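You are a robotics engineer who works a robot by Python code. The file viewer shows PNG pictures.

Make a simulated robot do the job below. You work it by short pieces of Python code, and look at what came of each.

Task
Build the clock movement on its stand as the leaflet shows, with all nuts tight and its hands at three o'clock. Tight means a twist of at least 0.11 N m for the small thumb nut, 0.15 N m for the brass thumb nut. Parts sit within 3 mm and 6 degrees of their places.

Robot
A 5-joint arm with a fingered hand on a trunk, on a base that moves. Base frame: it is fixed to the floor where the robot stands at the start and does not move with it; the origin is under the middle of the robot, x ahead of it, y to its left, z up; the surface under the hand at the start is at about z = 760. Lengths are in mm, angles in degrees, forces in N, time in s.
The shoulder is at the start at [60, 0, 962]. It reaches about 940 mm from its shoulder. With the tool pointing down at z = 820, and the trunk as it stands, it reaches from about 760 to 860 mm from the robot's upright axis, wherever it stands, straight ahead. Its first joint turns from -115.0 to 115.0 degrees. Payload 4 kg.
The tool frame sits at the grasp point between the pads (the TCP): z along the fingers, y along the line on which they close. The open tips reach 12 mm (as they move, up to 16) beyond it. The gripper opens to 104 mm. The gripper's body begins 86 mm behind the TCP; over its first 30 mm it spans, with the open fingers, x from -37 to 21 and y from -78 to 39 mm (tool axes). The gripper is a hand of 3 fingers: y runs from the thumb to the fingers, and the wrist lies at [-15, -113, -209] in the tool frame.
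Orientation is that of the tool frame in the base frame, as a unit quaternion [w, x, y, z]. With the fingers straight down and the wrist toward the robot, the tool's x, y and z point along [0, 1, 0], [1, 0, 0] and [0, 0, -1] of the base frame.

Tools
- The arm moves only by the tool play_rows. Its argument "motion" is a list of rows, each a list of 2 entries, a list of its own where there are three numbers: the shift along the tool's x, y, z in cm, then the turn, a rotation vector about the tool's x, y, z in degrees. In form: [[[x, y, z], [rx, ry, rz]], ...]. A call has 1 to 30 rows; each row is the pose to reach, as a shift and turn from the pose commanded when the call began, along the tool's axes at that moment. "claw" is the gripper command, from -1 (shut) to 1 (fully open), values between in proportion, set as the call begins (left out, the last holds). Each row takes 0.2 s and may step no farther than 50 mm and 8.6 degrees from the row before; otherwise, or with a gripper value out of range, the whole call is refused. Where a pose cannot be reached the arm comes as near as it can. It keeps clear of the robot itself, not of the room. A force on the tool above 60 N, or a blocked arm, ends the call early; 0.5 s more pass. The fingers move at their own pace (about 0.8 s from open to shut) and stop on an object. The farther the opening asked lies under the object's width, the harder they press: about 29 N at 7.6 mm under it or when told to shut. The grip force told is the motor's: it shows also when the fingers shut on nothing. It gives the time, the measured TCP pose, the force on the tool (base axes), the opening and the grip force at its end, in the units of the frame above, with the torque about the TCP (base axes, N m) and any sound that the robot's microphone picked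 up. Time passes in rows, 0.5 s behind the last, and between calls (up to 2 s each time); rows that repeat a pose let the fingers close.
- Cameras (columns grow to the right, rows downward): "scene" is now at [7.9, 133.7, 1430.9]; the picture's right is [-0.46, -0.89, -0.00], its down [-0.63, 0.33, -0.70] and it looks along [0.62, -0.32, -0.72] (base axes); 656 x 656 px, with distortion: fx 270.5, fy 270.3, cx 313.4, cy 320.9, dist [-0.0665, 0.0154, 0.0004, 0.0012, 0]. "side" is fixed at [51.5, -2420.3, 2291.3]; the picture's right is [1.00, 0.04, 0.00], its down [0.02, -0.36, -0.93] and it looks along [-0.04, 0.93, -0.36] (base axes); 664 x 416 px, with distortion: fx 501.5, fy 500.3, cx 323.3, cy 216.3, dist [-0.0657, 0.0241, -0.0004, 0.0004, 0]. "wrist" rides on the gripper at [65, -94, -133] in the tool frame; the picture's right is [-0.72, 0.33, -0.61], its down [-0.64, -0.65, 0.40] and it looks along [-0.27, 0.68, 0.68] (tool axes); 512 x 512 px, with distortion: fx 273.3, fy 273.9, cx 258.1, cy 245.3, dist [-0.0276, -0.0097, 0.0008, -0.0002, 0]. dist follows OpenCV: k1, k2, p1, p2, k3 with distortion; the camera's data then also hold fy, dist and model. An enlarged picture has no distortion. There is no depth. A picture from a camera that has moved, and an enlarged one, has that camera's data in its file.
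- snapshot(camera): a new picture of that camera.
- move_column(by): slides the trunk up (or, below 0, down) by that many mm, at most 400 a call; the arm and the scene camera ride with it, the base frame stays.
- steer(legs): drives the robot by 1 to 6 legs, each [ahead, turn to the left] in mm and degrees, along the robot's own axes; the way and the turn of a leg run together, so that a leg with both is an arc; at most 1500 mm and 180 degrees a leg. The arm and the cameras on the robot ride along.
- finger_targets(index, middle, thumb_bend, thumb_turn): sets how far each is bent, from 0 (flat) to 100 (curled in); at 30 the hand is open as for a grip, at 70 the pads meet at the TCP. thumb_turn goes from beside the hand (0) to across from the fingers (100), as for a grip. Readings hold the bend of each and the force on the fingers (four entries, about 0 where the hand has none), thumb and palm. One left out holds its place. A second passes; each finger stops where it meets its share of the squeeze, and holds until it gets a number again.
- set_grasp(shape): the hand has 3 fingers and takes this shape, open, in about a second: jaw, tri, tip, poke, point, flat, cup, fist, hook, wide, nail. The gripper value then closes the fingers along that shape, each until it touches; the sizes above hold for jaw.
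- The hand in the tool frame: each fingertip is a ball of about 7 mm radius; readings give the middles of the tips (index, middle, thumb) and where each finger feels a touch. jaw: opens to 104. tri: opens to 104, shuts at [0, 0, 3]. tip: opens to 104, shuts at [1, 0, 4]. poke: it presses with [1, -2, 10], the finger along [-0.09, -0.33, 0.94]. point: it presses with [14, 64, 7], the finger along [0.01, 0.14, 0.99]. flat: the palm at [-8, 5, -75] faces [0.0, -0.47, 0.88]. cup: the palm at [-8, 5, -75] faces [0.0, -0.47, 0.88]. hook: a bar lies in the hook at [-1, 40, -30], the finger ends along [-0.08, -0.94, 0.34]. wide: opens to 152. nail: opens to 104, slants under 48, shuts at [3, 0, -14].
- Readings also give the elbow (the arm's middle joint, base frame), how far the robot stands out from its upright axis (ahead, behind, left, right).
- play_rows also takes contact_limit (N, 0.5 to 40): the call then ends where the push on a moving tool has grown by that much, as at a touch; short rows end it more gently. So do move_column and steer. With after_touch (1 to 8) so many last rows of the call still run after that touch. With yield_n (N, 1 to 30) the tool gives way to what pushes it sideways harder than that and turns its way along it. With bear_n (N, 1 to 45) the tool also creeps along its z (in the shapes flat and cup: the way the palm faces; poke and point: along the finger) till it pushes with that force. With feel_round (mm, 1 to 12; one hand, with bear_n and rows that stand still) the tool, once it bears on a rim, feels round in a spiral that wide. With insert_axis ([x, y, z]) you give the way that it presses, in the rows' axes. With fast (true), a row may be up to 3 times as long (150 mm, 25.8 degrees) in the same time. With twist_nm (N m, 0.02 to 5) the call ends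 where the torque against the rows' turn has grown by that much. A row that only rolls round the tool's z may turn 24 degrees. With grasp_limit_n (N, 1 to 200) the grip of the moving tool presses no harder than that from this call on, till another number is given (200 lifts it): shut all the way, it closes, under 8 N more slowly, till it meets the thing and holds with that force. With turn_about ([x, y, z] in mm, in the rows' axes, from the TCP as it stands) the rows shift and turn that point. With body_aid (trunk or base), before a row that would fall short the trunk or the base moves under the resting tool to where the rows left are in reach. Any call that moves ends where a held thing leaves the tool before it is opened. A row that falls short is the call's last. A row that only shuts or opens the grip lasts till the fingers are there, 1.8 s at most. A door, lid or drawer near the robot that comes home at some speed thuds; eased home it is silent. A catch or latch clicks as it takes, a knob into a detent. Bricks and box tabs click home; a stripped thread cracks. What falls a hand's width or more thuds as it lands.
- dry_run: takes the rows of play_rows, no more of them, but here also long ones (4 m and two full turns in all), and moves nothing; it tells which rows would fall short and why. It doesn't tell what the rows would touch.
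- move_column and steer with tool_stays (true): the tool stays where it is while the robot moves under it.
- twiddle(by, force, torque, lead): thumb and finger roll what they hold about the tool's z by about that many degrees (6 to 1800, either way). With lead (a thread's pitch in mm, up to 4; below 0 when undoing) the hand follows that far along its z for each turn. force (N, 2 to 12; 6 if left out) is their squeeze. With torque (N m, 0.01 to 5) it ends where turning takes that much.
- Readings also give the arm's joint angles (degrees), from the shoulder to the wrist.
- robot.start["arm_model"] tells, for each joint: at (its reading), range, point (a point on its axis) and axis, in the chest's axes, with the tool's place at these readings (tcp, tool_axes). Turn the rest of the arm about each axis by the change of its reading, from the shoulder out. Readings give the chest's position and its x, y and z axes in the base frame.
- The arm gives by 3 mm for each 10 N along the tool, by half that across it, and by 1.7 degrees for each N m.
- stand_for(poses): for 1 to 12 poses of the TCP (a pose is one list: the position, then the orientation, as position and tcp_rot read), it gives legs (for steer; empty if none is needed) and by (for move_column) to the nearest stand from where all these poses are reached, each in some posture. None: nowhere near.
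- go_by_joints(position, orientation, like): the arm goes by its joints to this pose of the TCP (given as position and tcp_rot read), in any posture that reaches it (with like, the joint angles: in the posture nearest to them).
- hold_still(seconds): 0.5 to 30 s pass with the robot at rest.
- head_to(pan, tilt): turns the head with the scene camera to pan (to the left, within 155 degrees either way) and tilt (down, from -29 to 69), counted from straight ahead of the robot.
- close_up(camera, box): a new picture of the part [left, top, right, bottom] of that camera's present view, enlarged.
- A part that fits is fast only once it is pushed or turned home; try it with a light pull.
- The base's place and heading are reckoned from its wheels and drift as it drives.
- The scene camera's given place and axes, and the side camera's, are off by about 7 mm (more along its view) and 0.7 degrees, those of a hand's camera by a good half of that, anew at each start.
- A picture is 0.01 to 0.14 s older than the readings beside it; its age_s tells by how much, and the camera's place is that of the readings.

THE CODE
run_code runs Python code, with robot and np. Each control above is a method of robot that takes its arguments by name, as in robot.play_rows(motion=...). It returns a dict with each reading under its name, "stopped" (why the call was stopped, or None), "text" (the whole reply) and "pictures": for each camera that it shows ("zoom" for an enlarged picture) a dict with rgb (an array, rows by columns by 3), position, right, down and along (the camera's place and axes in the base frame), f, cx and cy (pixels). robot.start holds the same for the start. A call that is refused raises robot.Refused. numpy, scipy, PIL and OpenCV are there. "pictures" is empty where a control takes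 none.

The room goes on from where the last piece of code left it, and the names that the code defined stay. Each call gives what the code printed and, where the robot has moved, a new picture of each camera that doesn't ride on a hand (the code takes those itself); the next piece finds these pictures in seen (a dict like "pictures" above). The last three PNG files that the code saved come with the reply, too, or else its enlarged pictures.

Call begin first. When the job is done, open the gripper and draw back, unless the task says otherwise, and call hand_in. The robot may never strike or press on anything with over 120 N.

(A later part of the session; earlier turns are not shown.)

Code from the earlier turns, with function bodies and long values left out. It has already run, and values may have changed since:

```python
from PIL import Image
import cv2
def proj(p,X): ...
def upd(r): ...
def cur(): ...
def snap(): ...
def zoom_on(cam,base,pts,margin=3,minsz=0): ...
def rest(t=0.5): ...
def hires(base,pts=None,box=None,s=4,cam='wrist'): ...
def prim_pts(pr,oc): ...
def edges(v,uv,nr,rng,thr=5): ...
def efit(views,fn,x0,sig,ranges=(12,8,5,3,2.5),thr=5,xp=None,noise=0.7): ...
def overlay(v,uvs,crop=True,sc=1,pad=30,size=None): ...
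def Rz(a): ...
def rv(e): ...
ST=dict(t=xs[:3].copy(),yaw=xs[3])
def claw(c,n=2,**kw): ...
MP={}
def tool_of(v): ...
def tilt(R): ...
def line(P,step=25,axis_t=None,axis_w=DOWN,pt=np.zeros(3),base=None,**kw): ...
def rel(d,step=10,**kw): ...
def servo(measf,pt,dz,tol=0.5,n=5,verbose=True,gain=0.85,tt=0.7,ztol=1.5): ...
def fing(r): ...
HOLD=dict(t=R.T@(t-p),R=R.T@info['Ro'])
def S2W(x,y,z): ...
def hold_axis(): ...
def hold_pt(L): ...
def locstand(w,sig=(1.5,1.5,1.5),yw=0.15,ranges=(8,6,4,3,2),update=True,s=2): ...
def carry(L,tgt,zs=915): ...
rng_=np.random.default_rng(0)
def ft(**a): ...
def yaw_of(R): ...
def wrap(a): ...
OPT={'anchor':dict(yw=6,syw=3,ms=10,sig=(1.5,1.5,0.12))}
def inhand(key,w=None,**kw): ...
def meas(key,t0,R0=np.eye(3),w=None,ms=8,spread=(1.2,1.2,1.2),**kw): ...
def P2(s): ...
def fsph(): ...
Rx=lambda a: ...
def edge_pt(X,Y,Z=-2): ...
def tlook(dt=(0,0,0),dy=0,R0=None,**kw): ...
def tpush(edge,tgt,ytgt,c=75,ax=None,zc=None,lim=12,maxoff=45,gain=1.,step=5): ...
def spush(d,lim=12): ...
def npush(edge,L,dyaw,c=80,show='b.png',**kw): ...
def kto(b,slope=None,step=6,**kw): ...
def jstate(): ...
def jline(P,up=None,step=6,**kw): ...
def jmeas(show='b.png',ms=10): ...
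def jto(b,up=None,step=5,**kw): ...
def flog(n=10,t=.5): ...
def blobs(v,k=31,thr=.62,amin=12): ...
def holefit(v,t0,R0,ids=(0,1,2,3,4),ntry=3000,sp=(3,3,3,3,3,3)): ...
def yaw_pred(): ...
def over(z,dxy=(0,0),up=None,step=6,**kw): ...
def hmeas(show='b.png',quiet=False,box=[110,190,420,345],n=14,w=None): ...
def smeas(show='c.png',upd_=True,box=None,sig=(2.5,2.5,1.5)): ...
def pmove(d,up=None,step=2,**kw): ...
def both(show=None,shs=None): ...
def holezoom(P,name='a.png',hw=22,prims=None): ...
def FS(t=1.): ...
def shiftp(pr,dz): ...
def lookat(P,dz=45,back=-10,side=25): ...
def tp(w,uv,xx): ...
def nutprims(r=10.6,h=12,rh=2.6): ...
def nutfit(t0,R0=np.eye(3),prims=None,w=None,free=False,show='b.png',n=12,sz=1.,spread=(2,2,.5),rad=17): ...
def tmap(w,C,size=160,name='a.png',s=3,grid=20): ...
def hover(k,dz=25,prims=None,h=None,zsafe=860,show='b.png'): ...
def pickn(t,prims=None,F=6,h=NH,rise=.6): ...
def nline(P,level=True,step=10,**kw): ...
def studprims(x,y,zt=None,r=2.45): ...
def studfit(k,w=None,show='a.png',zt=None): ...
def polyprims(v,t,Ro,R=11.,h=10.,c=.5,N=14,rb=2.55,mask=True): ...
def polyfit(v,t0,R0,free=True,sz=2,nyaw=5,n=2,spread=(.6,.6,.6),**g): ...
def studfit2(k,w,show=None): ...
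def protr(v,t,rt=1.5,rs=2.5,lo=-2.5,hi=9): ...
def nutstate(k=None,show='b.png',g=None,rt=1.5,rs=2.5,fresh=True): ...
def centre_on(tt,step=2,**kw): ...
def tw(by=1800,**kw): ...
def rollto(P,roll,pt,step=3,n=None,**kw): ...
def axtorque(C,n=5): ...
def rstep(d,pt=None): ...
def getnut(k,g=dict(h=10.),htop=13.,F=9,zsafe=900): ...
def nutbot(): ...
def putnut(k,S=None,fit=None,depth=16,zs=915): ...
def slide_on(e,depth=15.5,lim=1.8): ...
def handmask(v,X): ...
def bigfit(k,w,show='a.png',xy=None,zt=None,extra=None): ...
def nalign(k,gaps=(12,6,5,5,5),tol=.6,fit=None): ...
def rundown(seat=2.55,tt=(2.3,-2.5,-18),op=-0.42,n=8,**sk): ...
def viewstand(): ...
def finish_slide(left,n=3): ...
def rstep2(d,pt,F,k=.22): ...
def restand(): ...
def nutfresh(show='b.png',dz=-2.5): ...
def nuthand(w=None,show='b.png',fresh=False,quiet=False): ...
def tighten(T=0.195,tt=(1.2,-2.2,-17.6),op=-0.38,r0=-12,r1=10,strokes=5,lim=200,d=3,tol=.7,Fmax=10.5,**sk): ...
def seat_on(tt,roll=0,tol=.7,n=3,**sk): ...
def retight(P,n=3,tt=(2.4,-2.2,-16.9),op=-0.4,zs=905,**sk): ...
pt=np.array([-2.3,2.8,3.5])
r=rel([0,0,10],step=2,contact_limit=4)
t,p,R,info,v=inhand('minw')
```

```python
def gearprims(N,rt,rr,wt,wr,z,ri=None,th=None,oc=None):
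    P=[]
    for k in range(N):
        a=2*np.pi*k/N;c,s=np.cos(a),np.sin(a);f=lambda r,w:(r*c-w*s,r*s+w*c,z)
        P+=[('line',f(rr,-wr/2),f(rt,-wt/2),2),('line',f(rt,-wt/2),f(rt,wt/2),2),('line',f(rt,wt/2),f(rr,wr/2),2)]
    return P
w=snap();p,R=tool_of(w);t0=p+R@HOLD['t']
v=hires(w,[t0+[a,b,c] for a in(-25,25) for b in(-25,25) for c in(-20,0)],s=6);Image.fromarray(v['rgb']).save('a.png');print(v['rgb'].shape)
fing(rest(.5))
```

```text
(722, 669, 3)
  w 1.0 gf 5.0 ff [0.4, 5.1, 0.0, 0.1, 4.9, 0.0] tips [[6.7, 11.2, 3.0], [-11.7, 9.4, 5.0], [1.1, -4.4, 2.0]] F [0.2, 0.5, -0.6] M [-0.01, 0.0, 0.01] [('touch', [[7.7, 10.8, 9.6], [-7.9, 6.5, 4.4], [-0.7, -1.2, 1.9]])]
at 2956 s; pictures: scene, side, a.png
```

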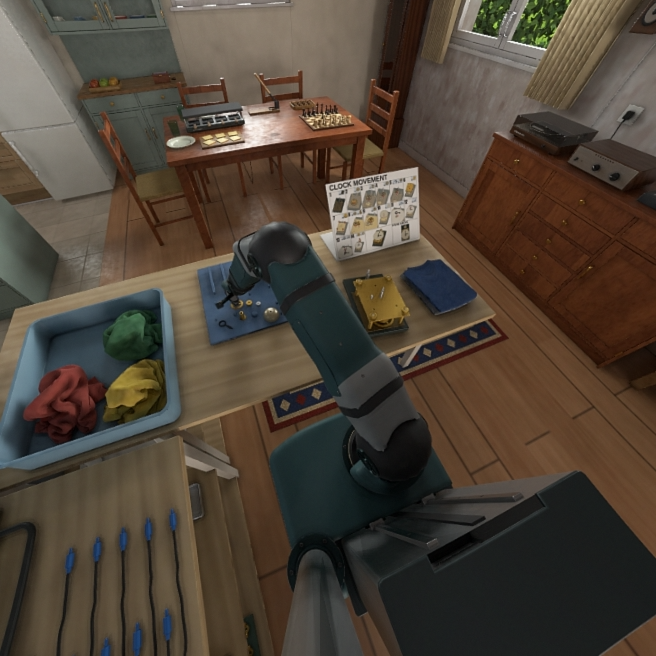

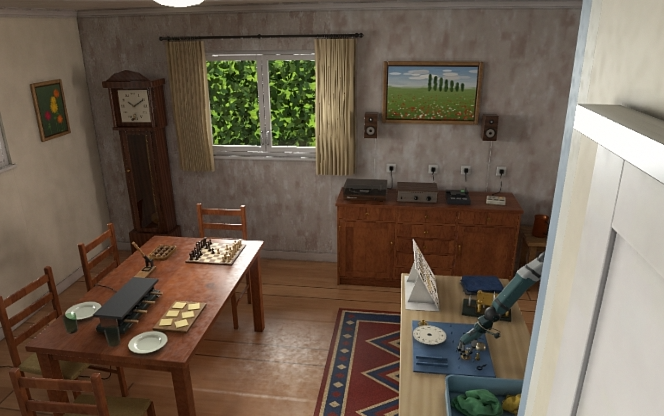

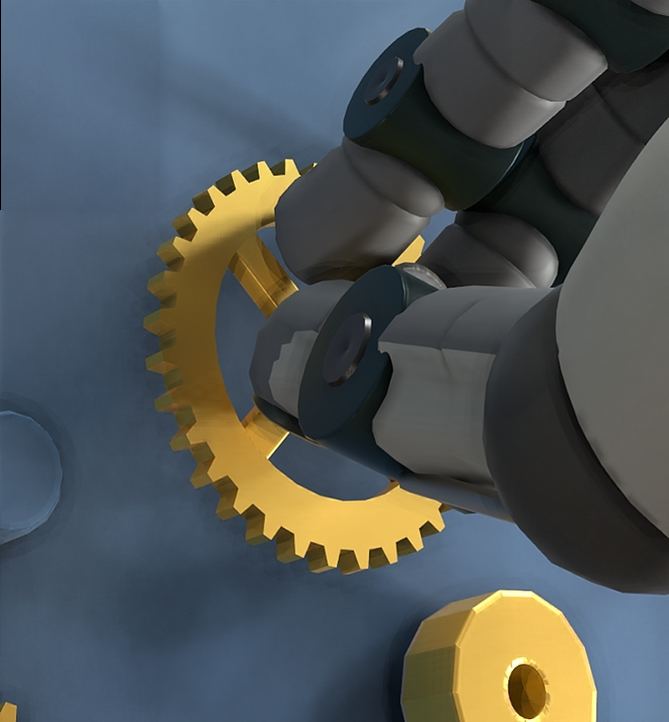

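```python
def brassmask(v):
    g=cv2.GaussianBlur(v['rgb'].astype(np.float32),(0,0),1);return ((g[...,0]-g[...,2])>0.33*g[...,0]+2)
def ringlines(r,z,n=48):
    a=np.arange(n+1)*2*np.pi/n;P=np.c_[r*np.cos(a),r*np.sin(a),np.full(n+1,z)];return [('line',tuple(P[i]),tuple(P[i+1]),1) for i in range(n)]
def visprims(v,prims,t,Ro,m,px=4):
    md=cv2.dilate(m.astype(np.uint8),np.ones((2*px+1,2*px+1),np.uint8));H,W_=md.shape;out=[]
    X=np.array([(np.array(q[1])+q[2])/2 for q in prims]);uv=proj(v,t+X@Ro.T).round().astype(int)
    for q,u in zip(prims,uv):
        if 0<=u[0]<W_ and 0<=u[1]<H and md[u[1],u[0]]: out.append(q)
    return out
def fastmodel(prims):
    P,T=zip(*[prim_pts(q,np.array([50,50,100.])) for q in prims]);return np.vstack(P),np.vstack(T)
def ptsuv(v,M,Ro,t):
    P,T=M;uv=proj(v,t+P@Ro.T);u2=proj(v,t+(P+0.2*T)@Ro.T);d=u2-uv;d/=np.linalg.norm(d,axis=1)[:,None]+1e-9
    return uv,np.c_[-d[:,1],d[:,0]]
def ploc(v,M,t0,R0,sig=(3,3,3),tl=6,yw=5,ranges=(8,6,4,3,2),xs=None):
    fn=lambda x,i:ptsuv(v,M,rv(x[3:])@R0,x[:3]);xp=np.r_[t0,0,0,0]
    x,info=efit([v],fn,xp if xs is None else xp+xs,np.r_[sig,tl,tl,yw],ranges=ranges,xp=xp)
    uv,nr=fn(x,0);e,ok=edges(v,uv,nr,4,8);d=np.abs(((uv-e)*nr).sum(1));info['score']=round(float((ok*np.exp(-0.5*(d/0.8)**2)).mean()),3);info['uv']=uv
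    return x[:3],rv(x[3:])@R0,info
def ploc_ms(v,M,t0,R0,n=20,spread=(1,1,1),stl=3,syw=3,**kw):
    res=[]
    for k in range(n):
        try: res.append(ploc(v,M,t0,R0,xs=rng_.normal(size=6)*np.r_[spread,stl,stl,syw]*(k>0),**kw))
        except Exception as ex: pass
    res.sort(key=lambda a:-a[2]['score']);return res
GM=gearprims(36,22.9,20.7,1.2,2.2,0)+ringlines(15.8,0)
bm=brassmask(v);R0=R@HOLD['R'];tw0=t0+R0@[0,0,-14.4]
best=[]
for y in np.arange(0,10,2.):
    Ry=R0@Rz(y);M=fastmodel(visprims(v,GM,tw0,Ry,bm,8))
    best+=ploc_ms(v,M,tw0,Ry,n=8,spread=(.7,.7,.7),syw=1)[:1]
best.sort(key=lambda a:-a[2]['score'])
for t,Ro,info in best: print((R.T@(t-p)).round(1),tilt(Ro),info['score'])
t,Ro,info=best[0];M=fastmodel(visprims(v,GM,t,Ro,bm,3));res=ploc_ms(v,M,t,Ro,n=20,spread=(.5,.5,.7),stl=2,syw=1)
for t,Ro,info in res[:5]: print((R.T@(t-p)).round(1),tilt(Ro),info['score'])
t,Ro,info=res[0];Image.fromarray(overlay(v,info['uv'],size=900)).save('a.png')
```

```text
[-2.1  2.  12.4] [-4.31  1.36] 0.346
[-2.6  2.7 13.2] [-2.53  1.49] 0.338
[-2.3  2.2 12.7] [-4.07  1.29] 0.337
[-2.6  2.7 13.2] [-2.59  1.17] 0.319
[-2.1  2.2 12.3] [-2.93  1.28] 0.296
[-2.2  2.1 12.5] [-4.3   1.33] 0.358
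[-2.   1.9 12.1] [-4.08  1.01] 0.336
[-2.3  2.5 13.2] [-4.24  2.06] 0.324
[-2.2  2.1 12.7] [-4.36  1.77] 0.323
[-2.7  2.6 13.6] [-4.42  0.33] 0.323
at 2956 s; pictures: a.png
```

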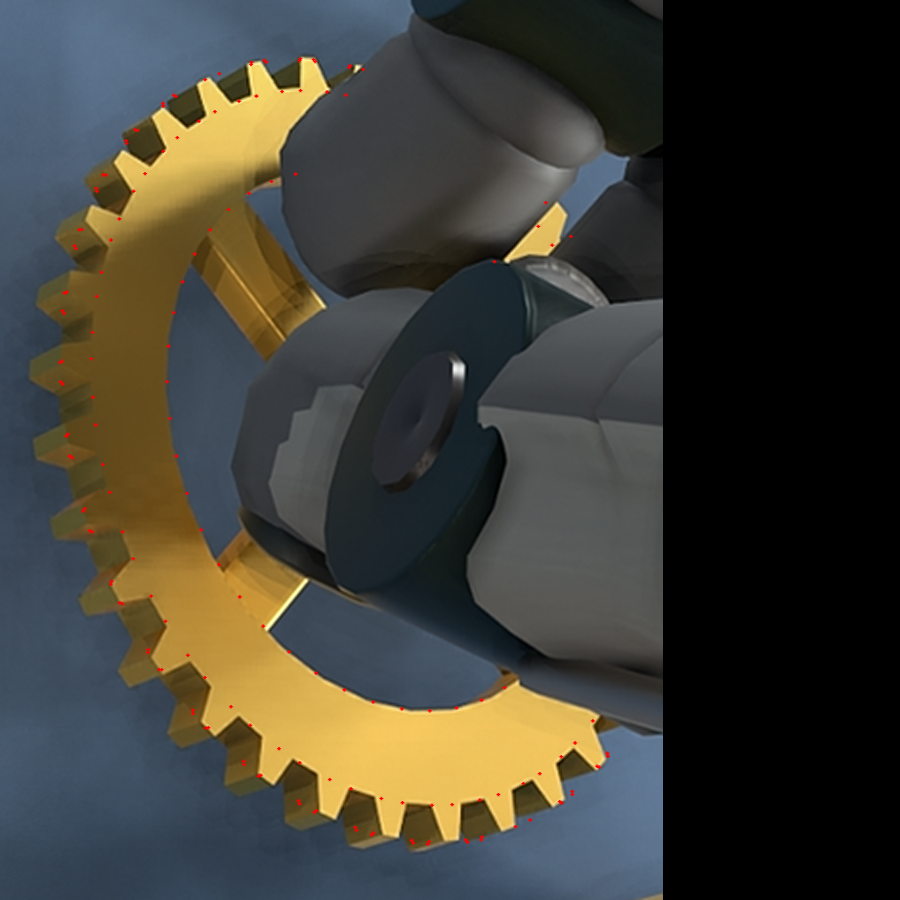

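```python
def segM(segs,fr=(0.5,)):
    P=[];T=[]
    for a,b in segs:
        a=np.array(a,float);b=np.array(b,float)
        for f_ in fr: P.append(a+(b-a)*f_);T.append((b-a)/np.linalg.norm(b-a))
    return np.array(P),np.array(T)
def catM(*Ms): return np.vstack([m[0] for m in Ms]),np.vstack([m[1] for m in Ms])
def ringM(r,z,n=48,x=0,y=0):
    a=np.arange(n)*2*np.pi/n;return np.c_[x+r*np.cos(a),y+r*np.sin(a),np.full(n,z)],np.c_[-np.sin(a),np.cos(a),np.zeros(n)]
def gearM(N,rt,rr,wt,wr,z):
    fl=[];tp=[]
    for k in range(N):
        a=2*np.pi*k/N;c,s=np.cos(a),np.sin(a);f=lambda r,w:(r*c-w*s,r*s+w*c,z)
        fl+=[(f(rr,-wr/2),f(rt,-wt/2)),(f(rt,wt/2),f(rr,wr/2))];tp+=[(f(rt,-wt/2),f(rt,wt/2))]
        a+=np.pi/N;c,s=np.cos(a),np.sin(a);tp+=[(f(rr,-.5),f(rr,.5))]
    return catM(segM(fl),segM(tp))
def visM(v,M,t,Ro,m,px=4):
    md=cv2.dilate(m.astype(np.uint8),np.ones((2*px+1,2*px+1),np.uint8));H,W_=md.shape
    uv=proj(v,t+M[0]@Ro.T).round().astype(int);ok=(uv[:,0]>=0)&(uv[:,0]<W_)&(uv[:,1]>=0)&(uv[:,1]<H);u=np.clip(uv,0,[W_-1,H-1]);ok&=md[u[:,1],u[:,0]]>0
    return M[0][ok],M[1][ok]
t1,R1=t,Ro
out=[]
for N in (32,33,34,35,36,37,38):
    G=catM(gearM(N,22.9,20.7,1.1,2.4,0),ringM(15.8,0));best=[]
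    for y in np.arange(0,360/N,2.):
        Ry=R1@Rz(y);best+=ploc_ms(v,visM(v,G,t1,Ry,bm,4),t1,Ry,n=3,spread=(.4,.4,.4),stl=1,syw=.5)[:1]
    b=max(best,key=lambda a:a[2]['score']);out.append((N,)+b);print(N,(R.T@(b[0]-p)).round(1),tilt(b[1]),b[2]['score'])
N,t,Ro,info=max(out,key=lambda a:a[3]['score']);Image.fromarray(overlay(v,info['uv'],size=900)).save('a.png')
```

```text
32 [-3.1  3.2 14.9] [-5.2   1.14] 0.41
33 [-2.5  2.6 12.9] [-3.13  1.02] 0.602
34 [-2.8  2.7 13.1] [-2.49 -0.91] 0.408
35 [-2.4  2.3 12.5] [-2.22  0.27] 0.384
36 [-1.5  1.3 10.5] [-1.81  0.92] 0.387
37 [-1.6  1.5 11.1] [-2.56  1.63] 0.348
38 [-2.1  2.  12.3] [-3.32  1.41] 0.334
at 2956 s; pictures: a.png
```

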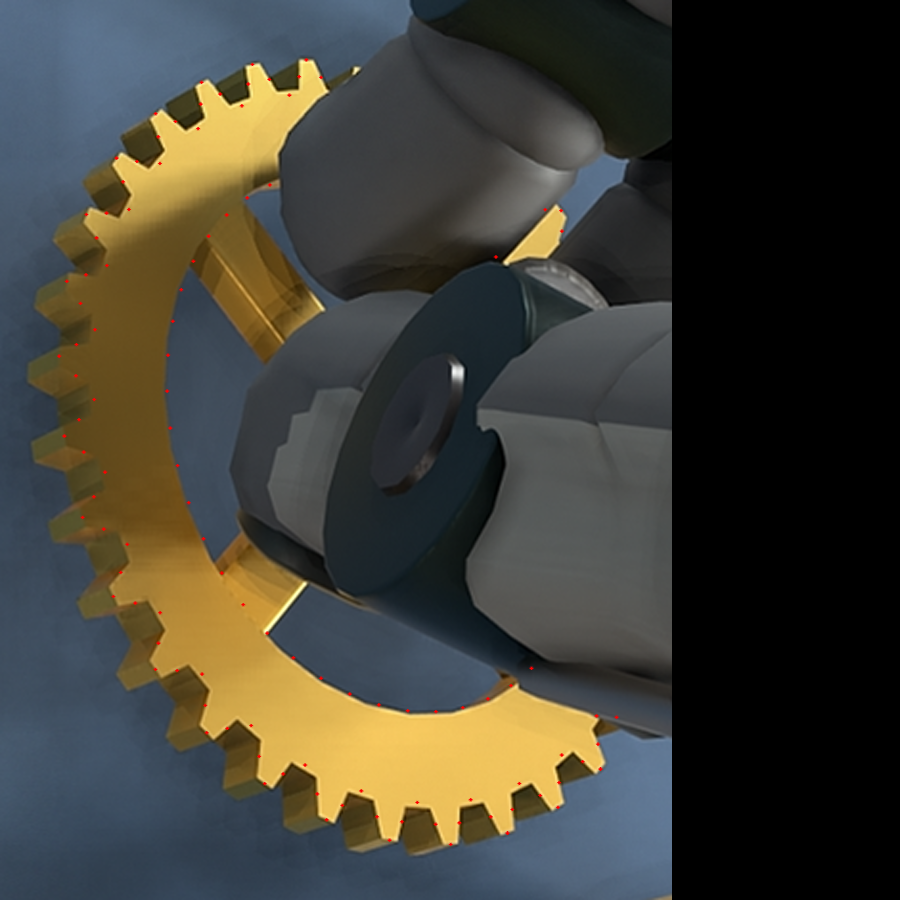

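```python
best=None
for rt_,rr_,ri_,wt_,wr_ in [(22.9,20.9,15.8,1.1,2.4),(22.9,21.0,15.9,1.1,2.4),(23.0,21.0,15.9,1.2,2.4),(22.9,20.9,15.9,1.2,2.3),(22.9,20.9,15.9,1.2,2.6),(22.8,20.9,15.9,1.2,2.4)]:
    G=catM(gearM(33,rt_,rr_,wt_,wr_,0),ringM(ri_,0));b=ploc_ms(v,visM(v,G,t,Ro,bm,3),t,Ro,n=6,spread=(.3,.3,.3),stl=1,syw=.3)[0]
    print((rt_,rr_,ri_,wt_,wr_),(R.T@(b[0]-p)).round(1),tilt(b[1]),b[2]['score'])
    if best is None or b[2]['score']>best[2]['score']: best=b+(G,)
t,Ro,info,G=best;Mv=visM(v,G,t,Ro,bm,3);Mv=(Mv[0]+[0,0,-14.4],Mv[1]);ttop=t+Ro@[0,0,14.4]
PM={'minw':Mv};HOLD.update(t=R.T@(ttop-p),R=R.T@Ro);print(HOLD['t'])
def inhand(key,w=None,n=6,**kw):
    w=snap() if w is None else w;p,R=tool_of(w)
    if key in PM:
        t0=p+R@HOLD['t'];R0=R@HOLD['R'];v=zoom_on('wrist',w,t0+PM[key][0]@R0.T,margin=6,minsz=86);v['tcp']=w['tcp']
        t,Ro,info=ploc_ms(v,PM[key],t0,R0,n=n,spread=(.5,.5,.5),stl=1.5,syw=1.5,sig=(2,2,2),tl=4,yw=4)[0];info['Ro']=Ro
    else: t,p,R,info,v=meas(key,p+R@HOLD['t'],R@HOLD['R'],w=w,**{**dict(sig=(2,2,2),tl=3),**OPT.get(key,{}),**kw})
    HOLD.update(t=R.T@(t-p),R=R.T@info['Ro']);print('in hand',HOLD['t'],'part tilt',tilt(info['Ro']),'yaw-stand %.1f'%wrap(yaw_of(info['Ro'])-ST['yaw']),'tool tilt',tilt(R),info['score'],info['med'])
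    return t,p,R,info,v
inhand('minw')
L=18.
r=carry(L,S2W(-33.1,0,76.8),zs=915);fing(r)
t,p,R,info,v=inhand('minw');Image.fromarray(overlay(v,info['uv'],crop=False,size=700)).save('a.png')
w=snap();ts,Rs,i2,v2=locstand(w);print(ts-ST['t'],i2['inl']);Image.fromarray(overlay(v2,i2['uv'],size=800)).save('b.png')
```

```text
(22.9, 20.9, 15.8, 1.1, 2.4) [-2.4  2.4 12.7] [-3.15  1.07] 0.699
(22.9, 21.0, 15.9, 1.1, 2.4) [-2.6  2.7 13. ] [-3.1   1.04] 0.809
(23.0, 21.0, 15.9, 1.2, 2.4) [-2.7  2.8 13.3] [-3.16  1.02] 0.698
(22.9, 20.9, 15.9, 1.2, 2.3) [-2.5  2.6 12.9] [-3.1   1.04] 0.778
(22.9, 20.9, 15.9, 1.2, 2.6) [-2.5  2.5 12.8] [-3.08  1.03] 0.682
(22.8, 20.9, 15.9, 1.2, 2.4) [-2.3  2.3 12.4] [-3.08  1.03] 0.774
[-3.09  3.41 -1.33]
in hand [-3.08  3.42 -1.34] part tilt [-3.11  1.03] yaw-stand -74.3 tool tilt [ 0.24 -0.01] 0.803 0.21
STOP: stopped in row 3: the held thing left the tool; the commanded pose is now the measured one
  w 3.0 gf 0.0 ff [0.0, 0.0, 0.1, 0.0, 0.1, 0.1] tips [[6.7, 11.2, 3.0], [-11.2, 10.9, 3.8], [-0.2, -6.9, 1.8]] F [-0.1, -1.2, -0.3] M [0.01, 0.01, 0.03] []
in hand [-2.55  4.63 -1.61] part tilt [0.56 0.67] yaw-stand -75.8 tool tilt [ 3.13 -1.06] 0.035 0.02
numpy/_core/fromnumeric.py:3860: RuntimeWarning: Mean of empty slice.
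  return _methods._mean(a, axis=axis, dtype=dtype,
numpy/_core/_methods.py:144: RuntimeWarning: invalid value encountered in scalar divide
  ret = ret.dtype.type(ret / rcount)
[0. 0. 0.] 0.0
at 2959 s; pictures: scene, side, a.png, b.png
```

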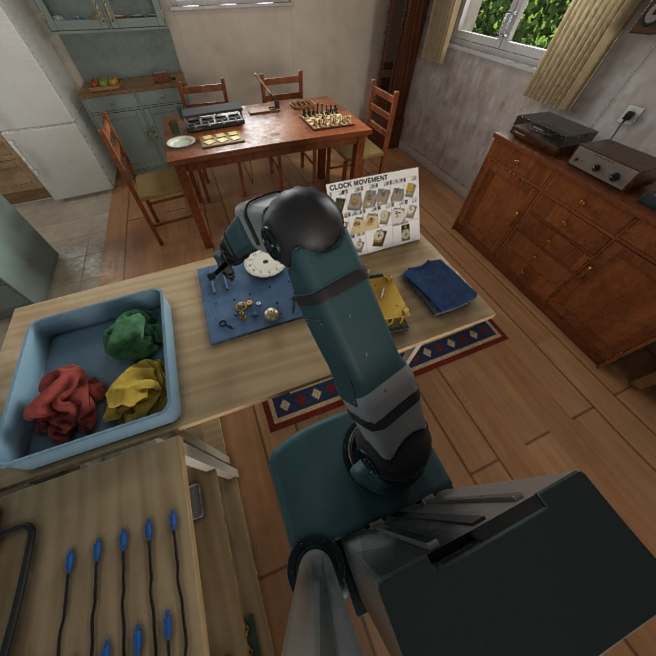

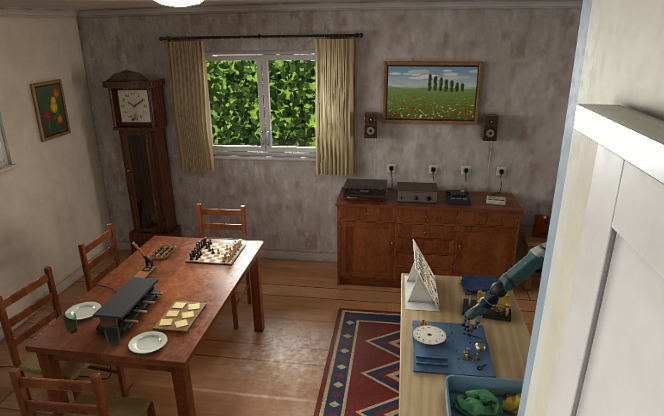

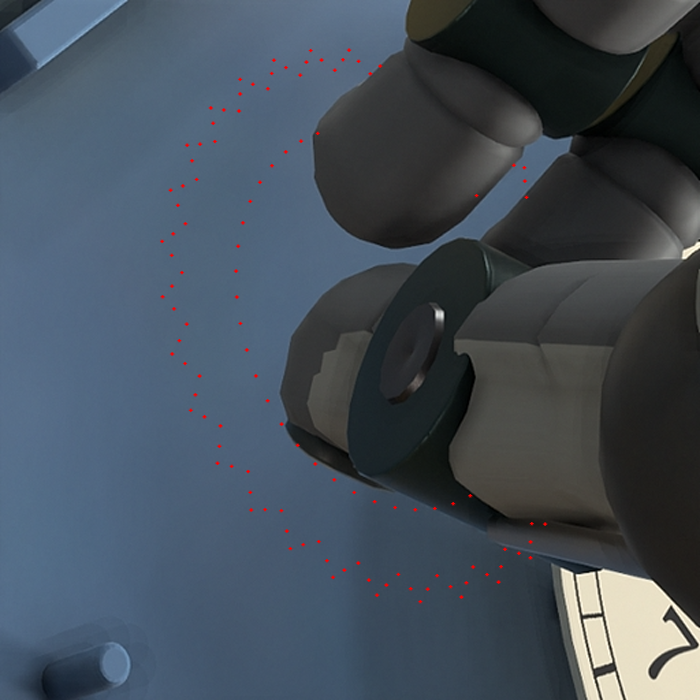

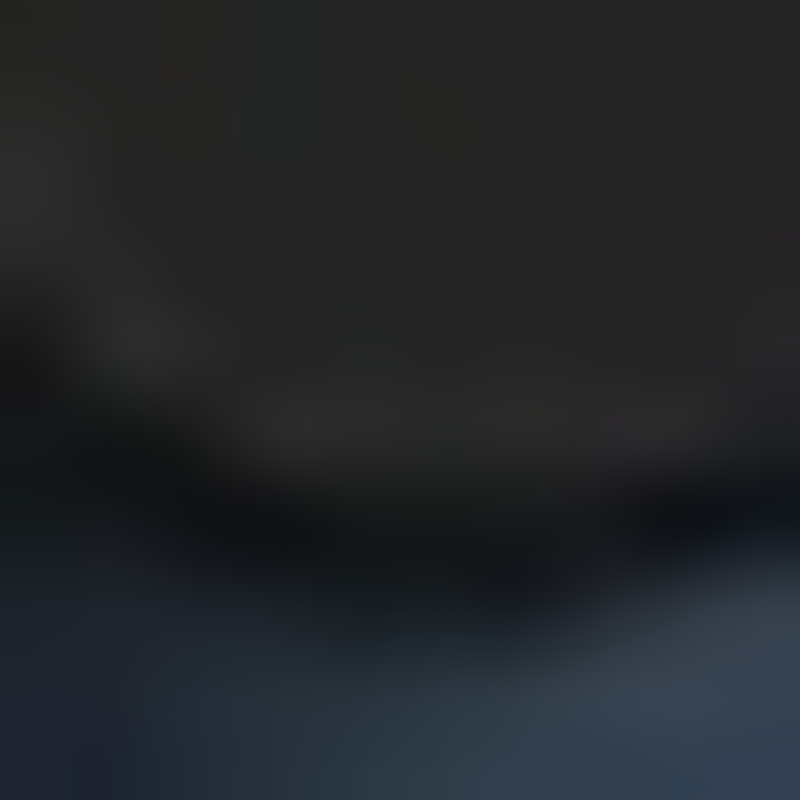

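```python
print(r['text'][-900:]);print(cur()[0])
w=snap();tmap(w,[790,-440,772],size=200,name='a.png');Image.fromarray(w['rgb']).resize((1024,1024)).save('b.png')
```

```text
clock: 2959.4
position: [777.5, -442.6, 930.0]
tcp_rot: [0.008, 0.813, -0.581, -0.028]
ft_force: [-0.1, -1.2, -0.3]
moment: [0.01, 0.01, 0.03]
grip_width: 3.0
grip_force: 0.0
shape: fingers
bend: [67.0, 67.0, 71.0, 100.0]
finger forces: [0.0, 0.0, 0.1, 0.0, 0.1, 0.1]
fingertips: [[6.7, 11.2, 3.0], [-11.2, 10.9, 3.8], [-0.2, -6.9, 1.8]]
joint angles: [-15.5, 37.9, 0.0, 94.5, 0.0, 8.0, -3.1]
elbow: [1168.8, -315.0, 1345.0]
joints allow a turn about the tool's z of: [0.0, 0.0]
trunk travel left (down, up): [-614.0, 376.0]
robot x, y, heading: [1450.2, -248.0, -179.1]
stands out: [733.0, 286.0, 326.0, 326.0]
chest position: [1454.2, -245.9, 1100.7]
chest axes: [[-0.9999, -0.0154, 0.0001], [0.0154, -0.9999, 0.0002], [0.0001, 0.0002, 1.0]]
head pan, tilt: [-19.9, 54.9]
heard: thud
stopped in row 3: the held thing left the tool; the commanded pose is now the measured one
[ 777.5 -442.6  930. ]
at 2959 s; pictures: a.png, b.png
```

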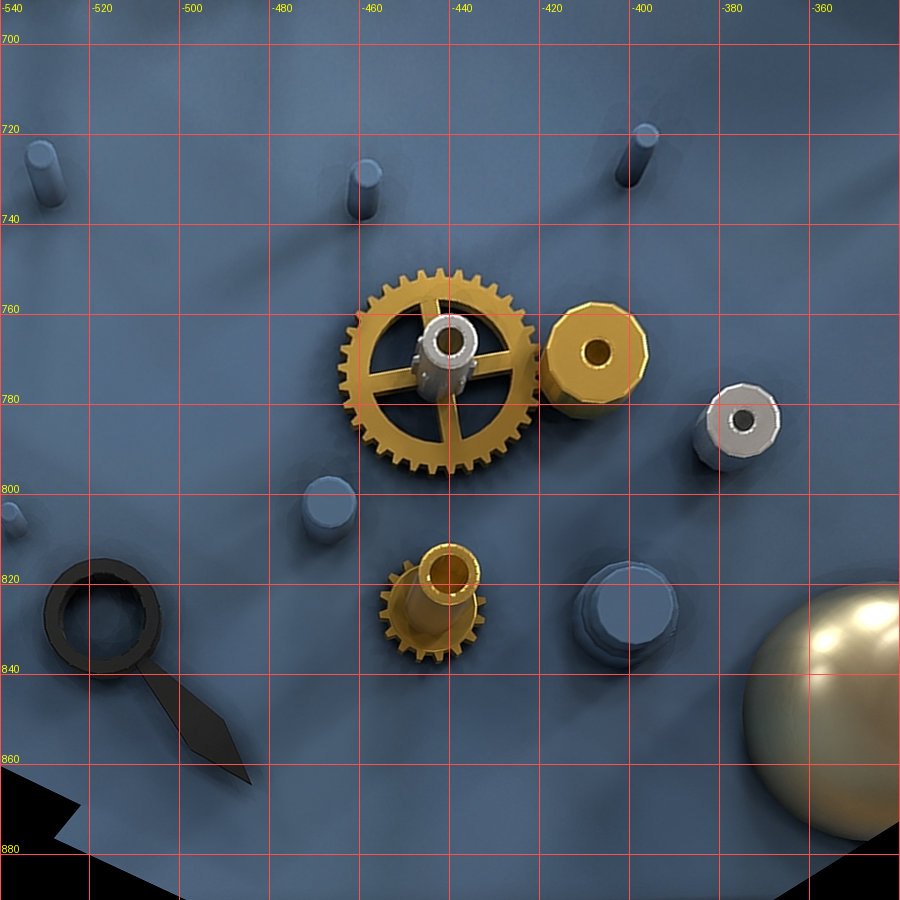

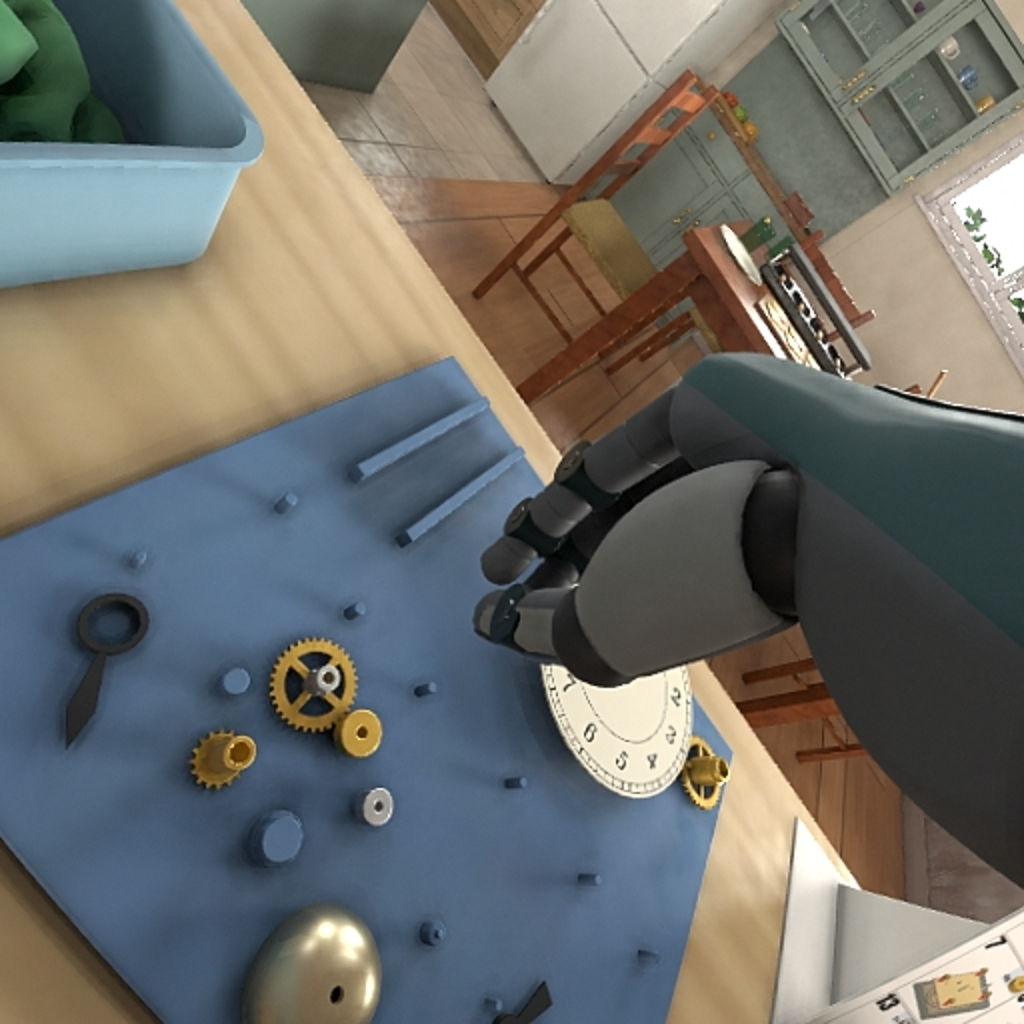

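```python
line(cur()[0],step=10)
for sh in ('tri','jaw'):
    r=upd(robot.set_grasp(shape=sh))
    for c in (-0.5,-0.65,-0.75,-0.85,-1):
        r=claw(c,4,grasp_limit_n=8);print(sh,c,r['grip_width'],r['bend'],r['fingertips'],r['grip_force'])
r=claw(-0.6,3)
```

```text
tri -0.5 24.4 [60.0, 60.0, 60.0, 100.0] [[8.3, 19.5, 5.5], [-8.4, 20.2, 3.1], [0.0, -21.2, 2.5]] 0.0
tri -0.65 17.9 [62.0, 63.0, 63.0, 100.0] [[7.9, 16.3, 3.5], [-9.2, 15.2, 4.0], [0.3, -16.7, 3.0]] 0.1
tri -0.75 13.6 [65.0, 65.0, 64.0, 100.0] [[8.2, 13.5, 3.6], [-9.4, 13.4, 3.7], [0.1, -13.7, 2.1]] 0.1
tri -0.85 5.9 [67.0, 67.0, 68.0, 100.0] [[8.6, 11.0, 3.6], [-9.2, 10.3, 3.6], [0.0, -11.4, 2.4]] 0.0
tri -1 0.0 [70.0, 71.0, 70.0, 100.0] [[8.8, 5.7, 3.4], [-7.7, 4.5, 4.3], [-0.4, -2.6, 2.0]] 7.8
jaw -0.5 25.0 [60.0, 60.0, 60.0, 100.0] [[5.5, 20.2, 4.6], [-11.1, 20.4, 4.1], [0.3, -20.7, 3.1]] 0.1
jaw -0.65 18.1 [65.0, 64.0, 64.0, 100.0] [[6.6, 14.6, 3.7], [-10.5, 15.9, 3.0], [0.0, -14.2, 1.9]] 0.1
jaw -0.75 12.1 [65.0, 66.0, 66.0, 100.0] [[5.5, 12.9, 4.5], [-11.3, 12.8, 3.3], [0.7, -13.0, 3.4]] 0.1
jaw -0.85 9.4 [68.0, 67.0, 66.0, 100.0] [[6.2, 10.7, 4.1], [-11.0, 10.9, 4.5], [-0.3, -11.4, 1.7]] 0.1
jaw -1 0.0 [71.0, 71.0, 70.0, 100.0] [[6.0, 4.9, 2.0], [-11.2, 2.5, 2.2], [-1.0, -3.9, 1.9]] 8.1
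at 2978 s; pictures: scene, side
```

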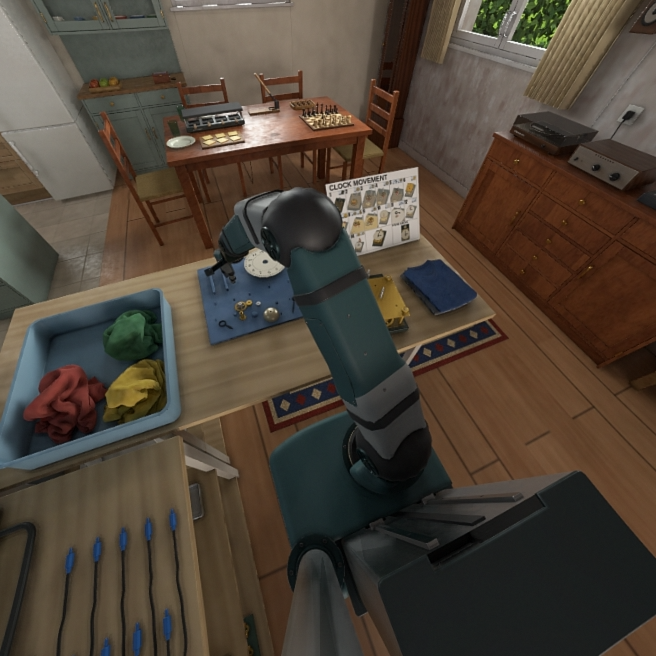

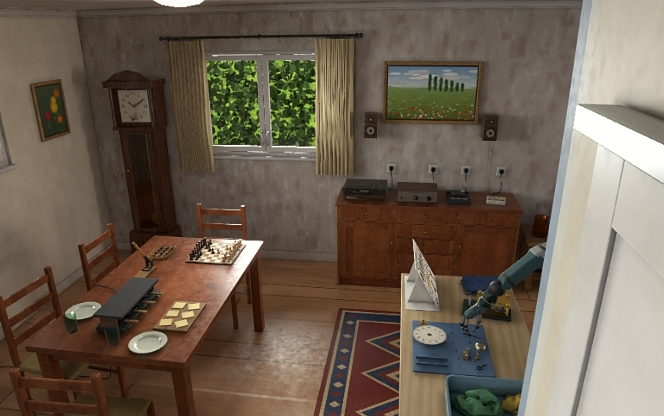

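```python
r=upd(robot.set_grasp(shape='tri'));r=claw(-0.62,4)
MP['minw']=np.array([772.3,-442.,786.8]);pt=np.array([-0.3,1.2,3.2])
line(MP['minw']+[0,0,30],pt=pt,step=15)
t,p,R,info,v=meas('minw',MP['minw'],sig=(4,4,1),ms=20,spread=(2,2,.5));print(t,info['score']);MP['minw']=t
line(t+[0,0,10],pt=pt,step=6,contact_limit=3)
t,p,R,info,v=servo(lambda:meas('minw',MP['minw'],sig=(3,3,1)),pt,10,tol=0.7);MP['minw']=t
r=rel([0,0,(t[2]-1)-(p+R@pt)[2]],step=3,contact_limit=2)
t,p,R,info,v=servo(lambda:meas('minw',MP['minw'],sig=(2,2,1)),pt,-2,tol=0.6,n=3,tt=2);MP['minw']=t
r=rel([0,0,(t[2]-5.5)-(p+R@pt)[2]],step=1,contact_limit=2);fing(r)
t,p,R,info,v=meas('minw',t,sig=(2,2,1),tl=0.5);print(t,R.T@(t-p),info['score'])
Image.fromarray(overlay(v,info['uv'],crop=False,size=700)).save('a.png')
```

```text
[ 772.56 -444.25  786.28] 0.76
 err [-0.66 -1.12  0.69] tilt [-0.23  0.17] 0.72
 err [-0.36 -0.04  0.47] tilt [-0.27  0.19] 0.7
 err [-0.32 -0.38 -1.36] tilt [-0.21  0.12] 0.69
  w 20.1 gf 0.1 ff [0.0, 0.0, 0.1, 0.0, 0.0, 0.0] tips [[8.8, 17.1, 3.9], [-8.7, 17.0, 4.0], [-0.4, -17.9, 3.2]] F [-0.6, -0.6, 0.1] M [-0.01, 0.0, 0.0] []
[ 772.2  -443.36  785.73] [-1.33  1.66 -1.57] 0.61
at 2988 s; pictures: scene, side, a.png
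```

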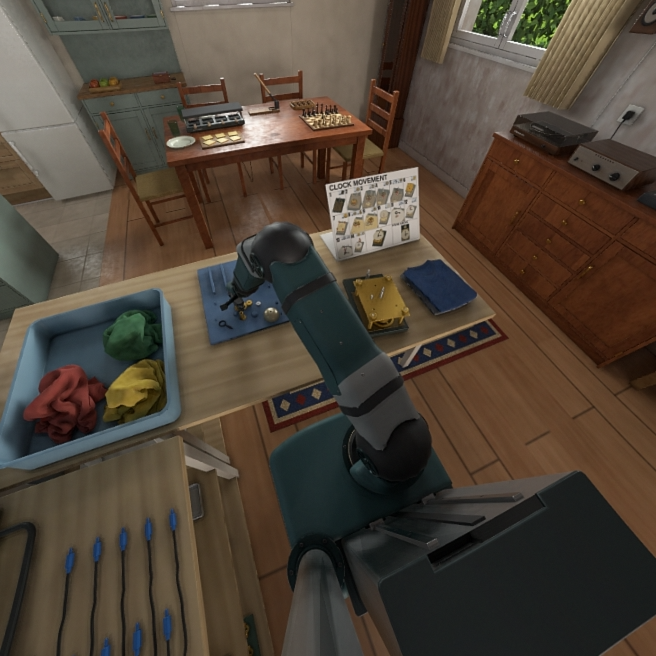

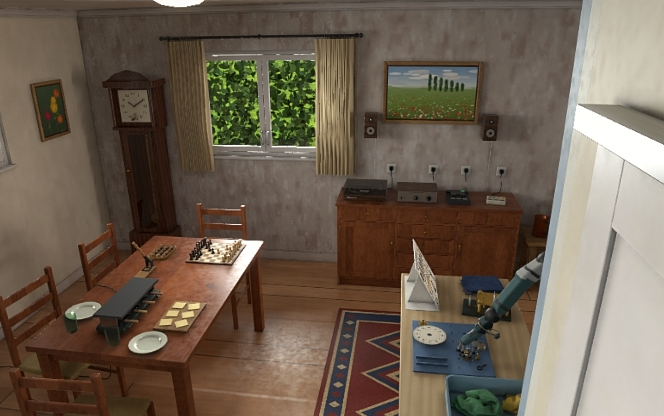

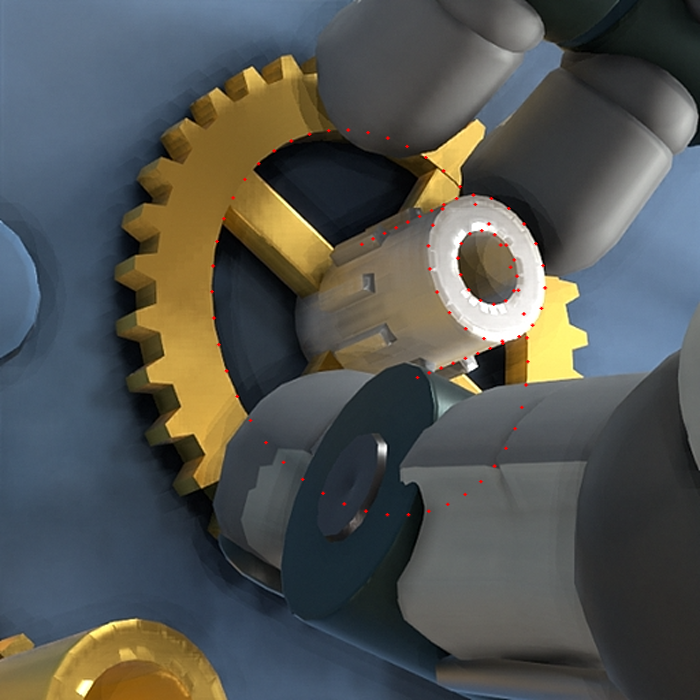

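```python
HOLD.update(t=R.T@(t-p),R=R.T@info['Ro'])
r=rel(R@np.array([-0.8,0,0.5]),step=1,contact_limit=2)
r=claw(-1,6,grasp_limit_n=4);fing(r)
r=claw(-1,4,grasp_limit_n=8);fing(r)
r=rel([0,0,5],step=2,contact_limit=4);fing(r)
for i in range(3): fing(rest(2))
GMW=catM(gearM(33,22.9,21.0,1.1,2.4,-14.4),ringM(15.9,-14.4))
def gearfresh(key,G,N,t0,R0,show='a.png',rad=25,zs=(-20,0),extra=None,mask=brassmask):
    w=snap();p,R=tool_of(w);v=hires(w,[t0+[a,b,c] for a in(-rad,rad) for b in(-rad,rad) for c in zs],s=6);bm=mask(v);best=[]
    for y in np.arange(0,360/N,2.):
        Ry=R0@Rz(y);best+=ploc_ms(v,visM(v,G,t0,Ry,bm,8),t0,Ry,n=8,spread=(1,1,1),stl=2,syw=.7)[:1]
    t,Ro,info=max(best,key=lambda a:a[2]['score']);M=visM(v,G,t,Ro,bm,3)
    if extra is not None: M=catM(M,extra)
    t,Ro,info=ploc_ms(v,M,t,Ro,n=10,spread=(.4,.4,.4),stl=1.5,syw=.5)[0];PM[key]=M
    HOLD.update(t=R.T@(t-p),R=R.T@Ro);print(key,HOLD['t'],'tilt',tilt(Ro),info['score'])
    if show: Image.fromarray(overlay(v,info['uv'],size=700)).save(show)
p,R=cur();gearfresh('minw',GMW,33,p+R@np.array([-.3,1.5,-2]),np.eye(3))
```

```text
w 5.5 gf 3.6 ff [0.9, 2.2, 0.0, 0.0, 2.2, 0.1] tips [[8.8, 6.5, 3.9], [-8.3, 7.9, 3.8], [1.1, -10.6, 1.7]] F [0.1, 0.1, 0.0] M [-0.03, -0.03, -0.01] [('touch', [[3.8, 3.1, 4.3], [-4.2, 4.2, 4.5], [0.9, -5.0, 2.6]])]
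  w 4.0 gf 5.0 ff [1.9, 3.1, 0.0, 0.1, 4.8, 0.0] tips [[8.5, 6.7, 4.6], [-8.7, 6.4, 3.4], [-0.6, -11.4, 3.2]] F [1.0, -1.3, 0.6] M [0.02, -0.02, 0.0] [('touch', [[4.7, 3.0, 4.2], [-5.8, 4.7, 4.4], [0.7, -5.5, 4.6]])]
  w 4.0 gf 5.8 ff [1.8, 3.2, 0.0, 0.0, 4.1, 0.0] tips [[8.5, 6.7, 4.6], [-8.7, 6.4, 3.4], [-0.6, -11.4, 3.2]] F [-0.8, -0.6, -0.6] M [-0.02, -0.01, 0.02] [('touch', [[4.4, 3.0, 3.6], [-5.9, 3.8, 4.2], [-0.6, -5.2, 3.1]])]
  w 5.8 gf 5.5 ff [1.5, 3.5, 0.1, 0.0, 4.7, 0.1] tips [[7.1, 6.8, 3.6], [-8.7, 8.7, 3.8], [-1.2, -11.0, 2.0]] F [0.3, 0.8, -0.7] M [0.01, -0.05, 0.01] [('touch', [[3.9, 3.1, 4.3], [-6.7, 3.7, 3.8], [0.2, -6.2, 2.9]])]
  w 4.0 gf 5.6 ff [2.1, 3.6, 0.0, 0.0, 4.8, 0.0] tips [[8.1, 7.4, 3.4], [-8.7, 8.7, 3.8], [0.2, -10.1, 2.2]] F [0.6, 0.7, -0.3] M [-0.05, 0.0, 0.0] [('touch', [[3.9, 3.1, 4.4], [-5.3, 4.3, 3.8], [0.1, -4.4, 3.0]])]
  w 4.0 gf 5.7 ff [2.2, 3.6, 0.0, 0.0, 4.8, 0.0] tips [[8.1, 7.4, 3.4], [-8.7, 8.7, 3.8], [0.2, -10.1, 2.2]] F [0.5, -0.6, -0.6] M [-0.01, -0.05, -0.02] [('touch', [[4.1, 3.4, 3.9], [-5.1, 3.9, 4.1], [0.3, -5.4, 3.1]])]
minw [-0.2   1.25 -0.95] tilt [-2.47 -1.01] 0.857
at 2998 s; pictures: scene, side, a.png
```

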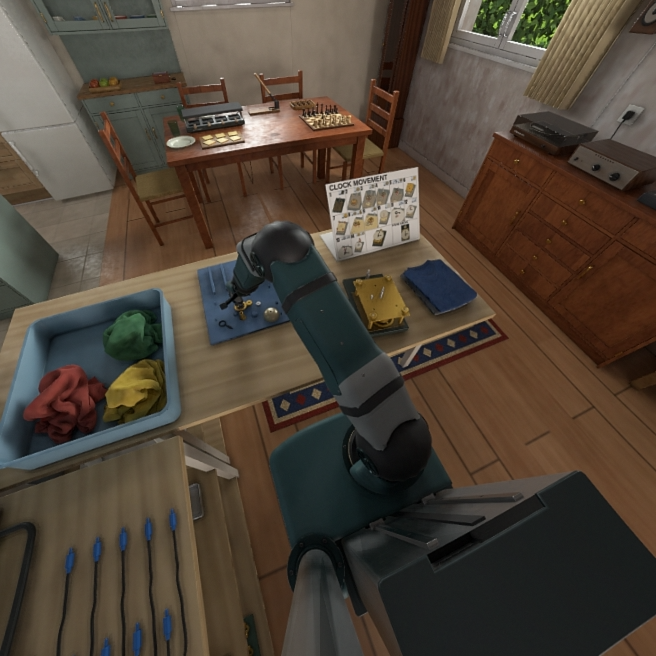

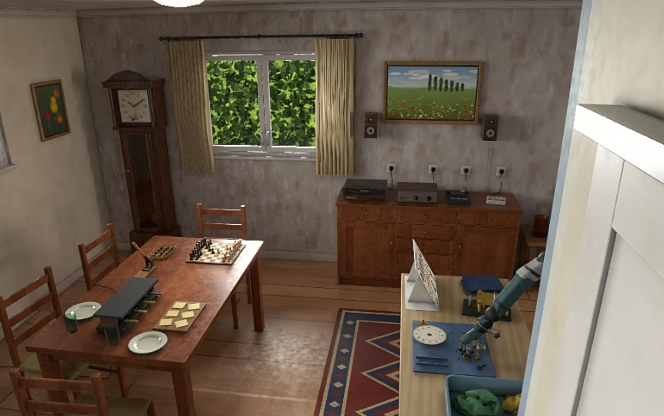

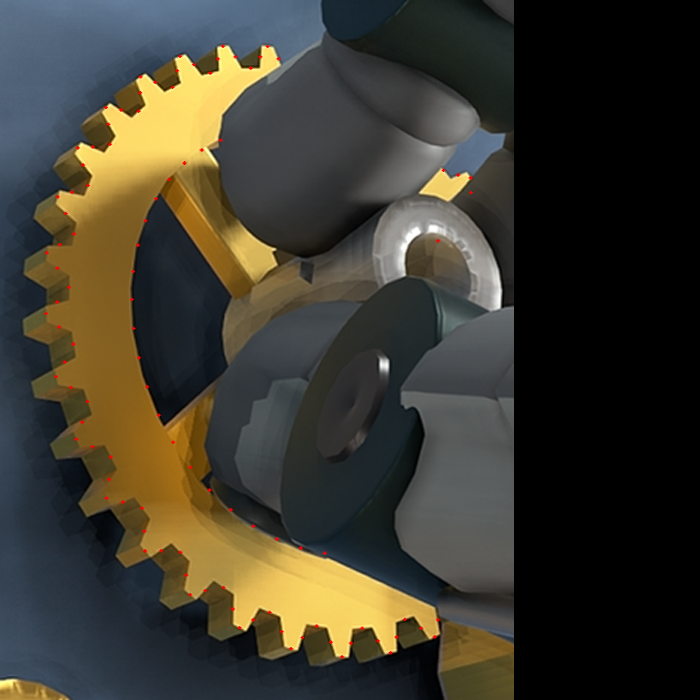

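```python
sc_=np.array([.9937,.9937,1]);PM['minw']=(PM['minw'][0]*sc_,PM['minw'][1]);GMW=(GMW[0]*sc_,GMW[1])
inhand('minw')
r=rel([0,0,30],step=5);fing(r)
def carry2(L,tgt,zs=915,step=12):
    p,R=cur();b=p+R@hold_pt(L)
    if b[2]<zs:
        r=line([b[0],b[1],zs],axis_t=hold_axis(),pt=hold_pt(L),step=10)
        if r['stopped']: return r
    return line([tgt[0],tgt[1],zs],axis_t=hold_axis(),pt=hold_pt(L),step=step)
# low over the mat first, then up in front of the stand
p,R=cur();b=p+R@hold_pt(L)
r=line([800,-200,820],axis_t=hold_axis(),pt=hold_pt(L),step=10);fing(r)
if not r['stopped']:
    inhand('minw');r=line([830,-170,905],axis_t=hold_axis(),pt=hold_pt(L),step=8);fing(r)
if not r['stopped']:
    r=carry2(L,S2W(-33.1,0,76.8),zs=905);fing(r)
    t,p,R,info,v=inhand('minw');Image.fromarray(overlay(v,info['uv'],crop=False,size=700)).save('a.png')
    w=snap();ts,Rs,i2,v2=locstand(w);print(ts-ST['t'],i2['inl']);Image.fromarray(overlay(v2,i2['uv'],size=800)).save('b.png')
```

```text
in hand [ 0.25  0.65 -1.85] part tilt [-2.48 -1.04] yaw-stand -69.6 tool tilt [-0.27  0.2 ] 0.878 0.16
  w 4.0 gf 5.7 ff [2.1, 3.5, 0.0, 0.0, 4.7, 0.0] tips [[8.1, 7.4, 3.4], [-8.7, 8.7, 3.8], [0.2, -10.1, 2.2]] F [-0.1, -0.6, -1.5] M [-0.01, -0.02, -0.02] [('touch', [[4.1, 2.7, 3.8], [-4.5, 3.9, 4.1], [-0.3, -5.3, 3.5]])]
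  w 4.0 gf 5.4 ff [1.5, 3.1, 0.0, 0.1, 3.9, 0.0] tips [[9.8, 5.8, 2.9], [-8.9, 6.7, 4.3], [0.2, -10.8, 2.1]] F [0.6, -0.8, 0.5] M [-0.02, 0.01, -0.03] [('touch', [[4.6, 2.5, 4.2], [-5.1, 4.3, 4.0], [-1.0, -6.0, 3.0]])]
in hand [ 0.49  0.26 -1.9 ] part tilt [ 0.49 -0.85] yaw-stand -92.9 tool tilt [2.53 0.24] 0.76 0.21
  w 2.2 gf 5.7 ff [2.2, 3.0, 0.0, 0.0, 4.2, 0.1] tips [[9.8, 5.8, 2.9], [-8.9, 6.7, 4.3], [0.2, -10.8, 2.1]] F [0.1, -0.2, 0.9] M [-0.02, 0.0, 0.0] [('touch', [[4.5, 2.9, 4.2], [-4.9, 4.5, 3.8], [0.5, -4.8, 3.6]])]
  w 2.5 gf 5.7 ff [2.6, 3.2, 0.1, 0.0, 4.5, 0.0] tips [[9.8, 5.8, 2.9], [-9.0, 8.0, 4.8], [0.0, -9.2, 2.5]] F [0.9, -0.5, -0.1] M [-0.02, 0.03, 0.0] [('touch', [[4.7, 3.4, 4.1], [-4.3, 3.3, 4.1], [-0.8, -3.8, 2.5]])]
in hand [ 0.36  0.82 -1.47] part tilt [0.31 1.23] yaw-stand -118.1 tool tilt [2.2  0.27] 0.735 0.21
[ 0.45 -0.62 -1.66] 0.68
at 3011 s; pictures: scene, side, a.png, b.png
```

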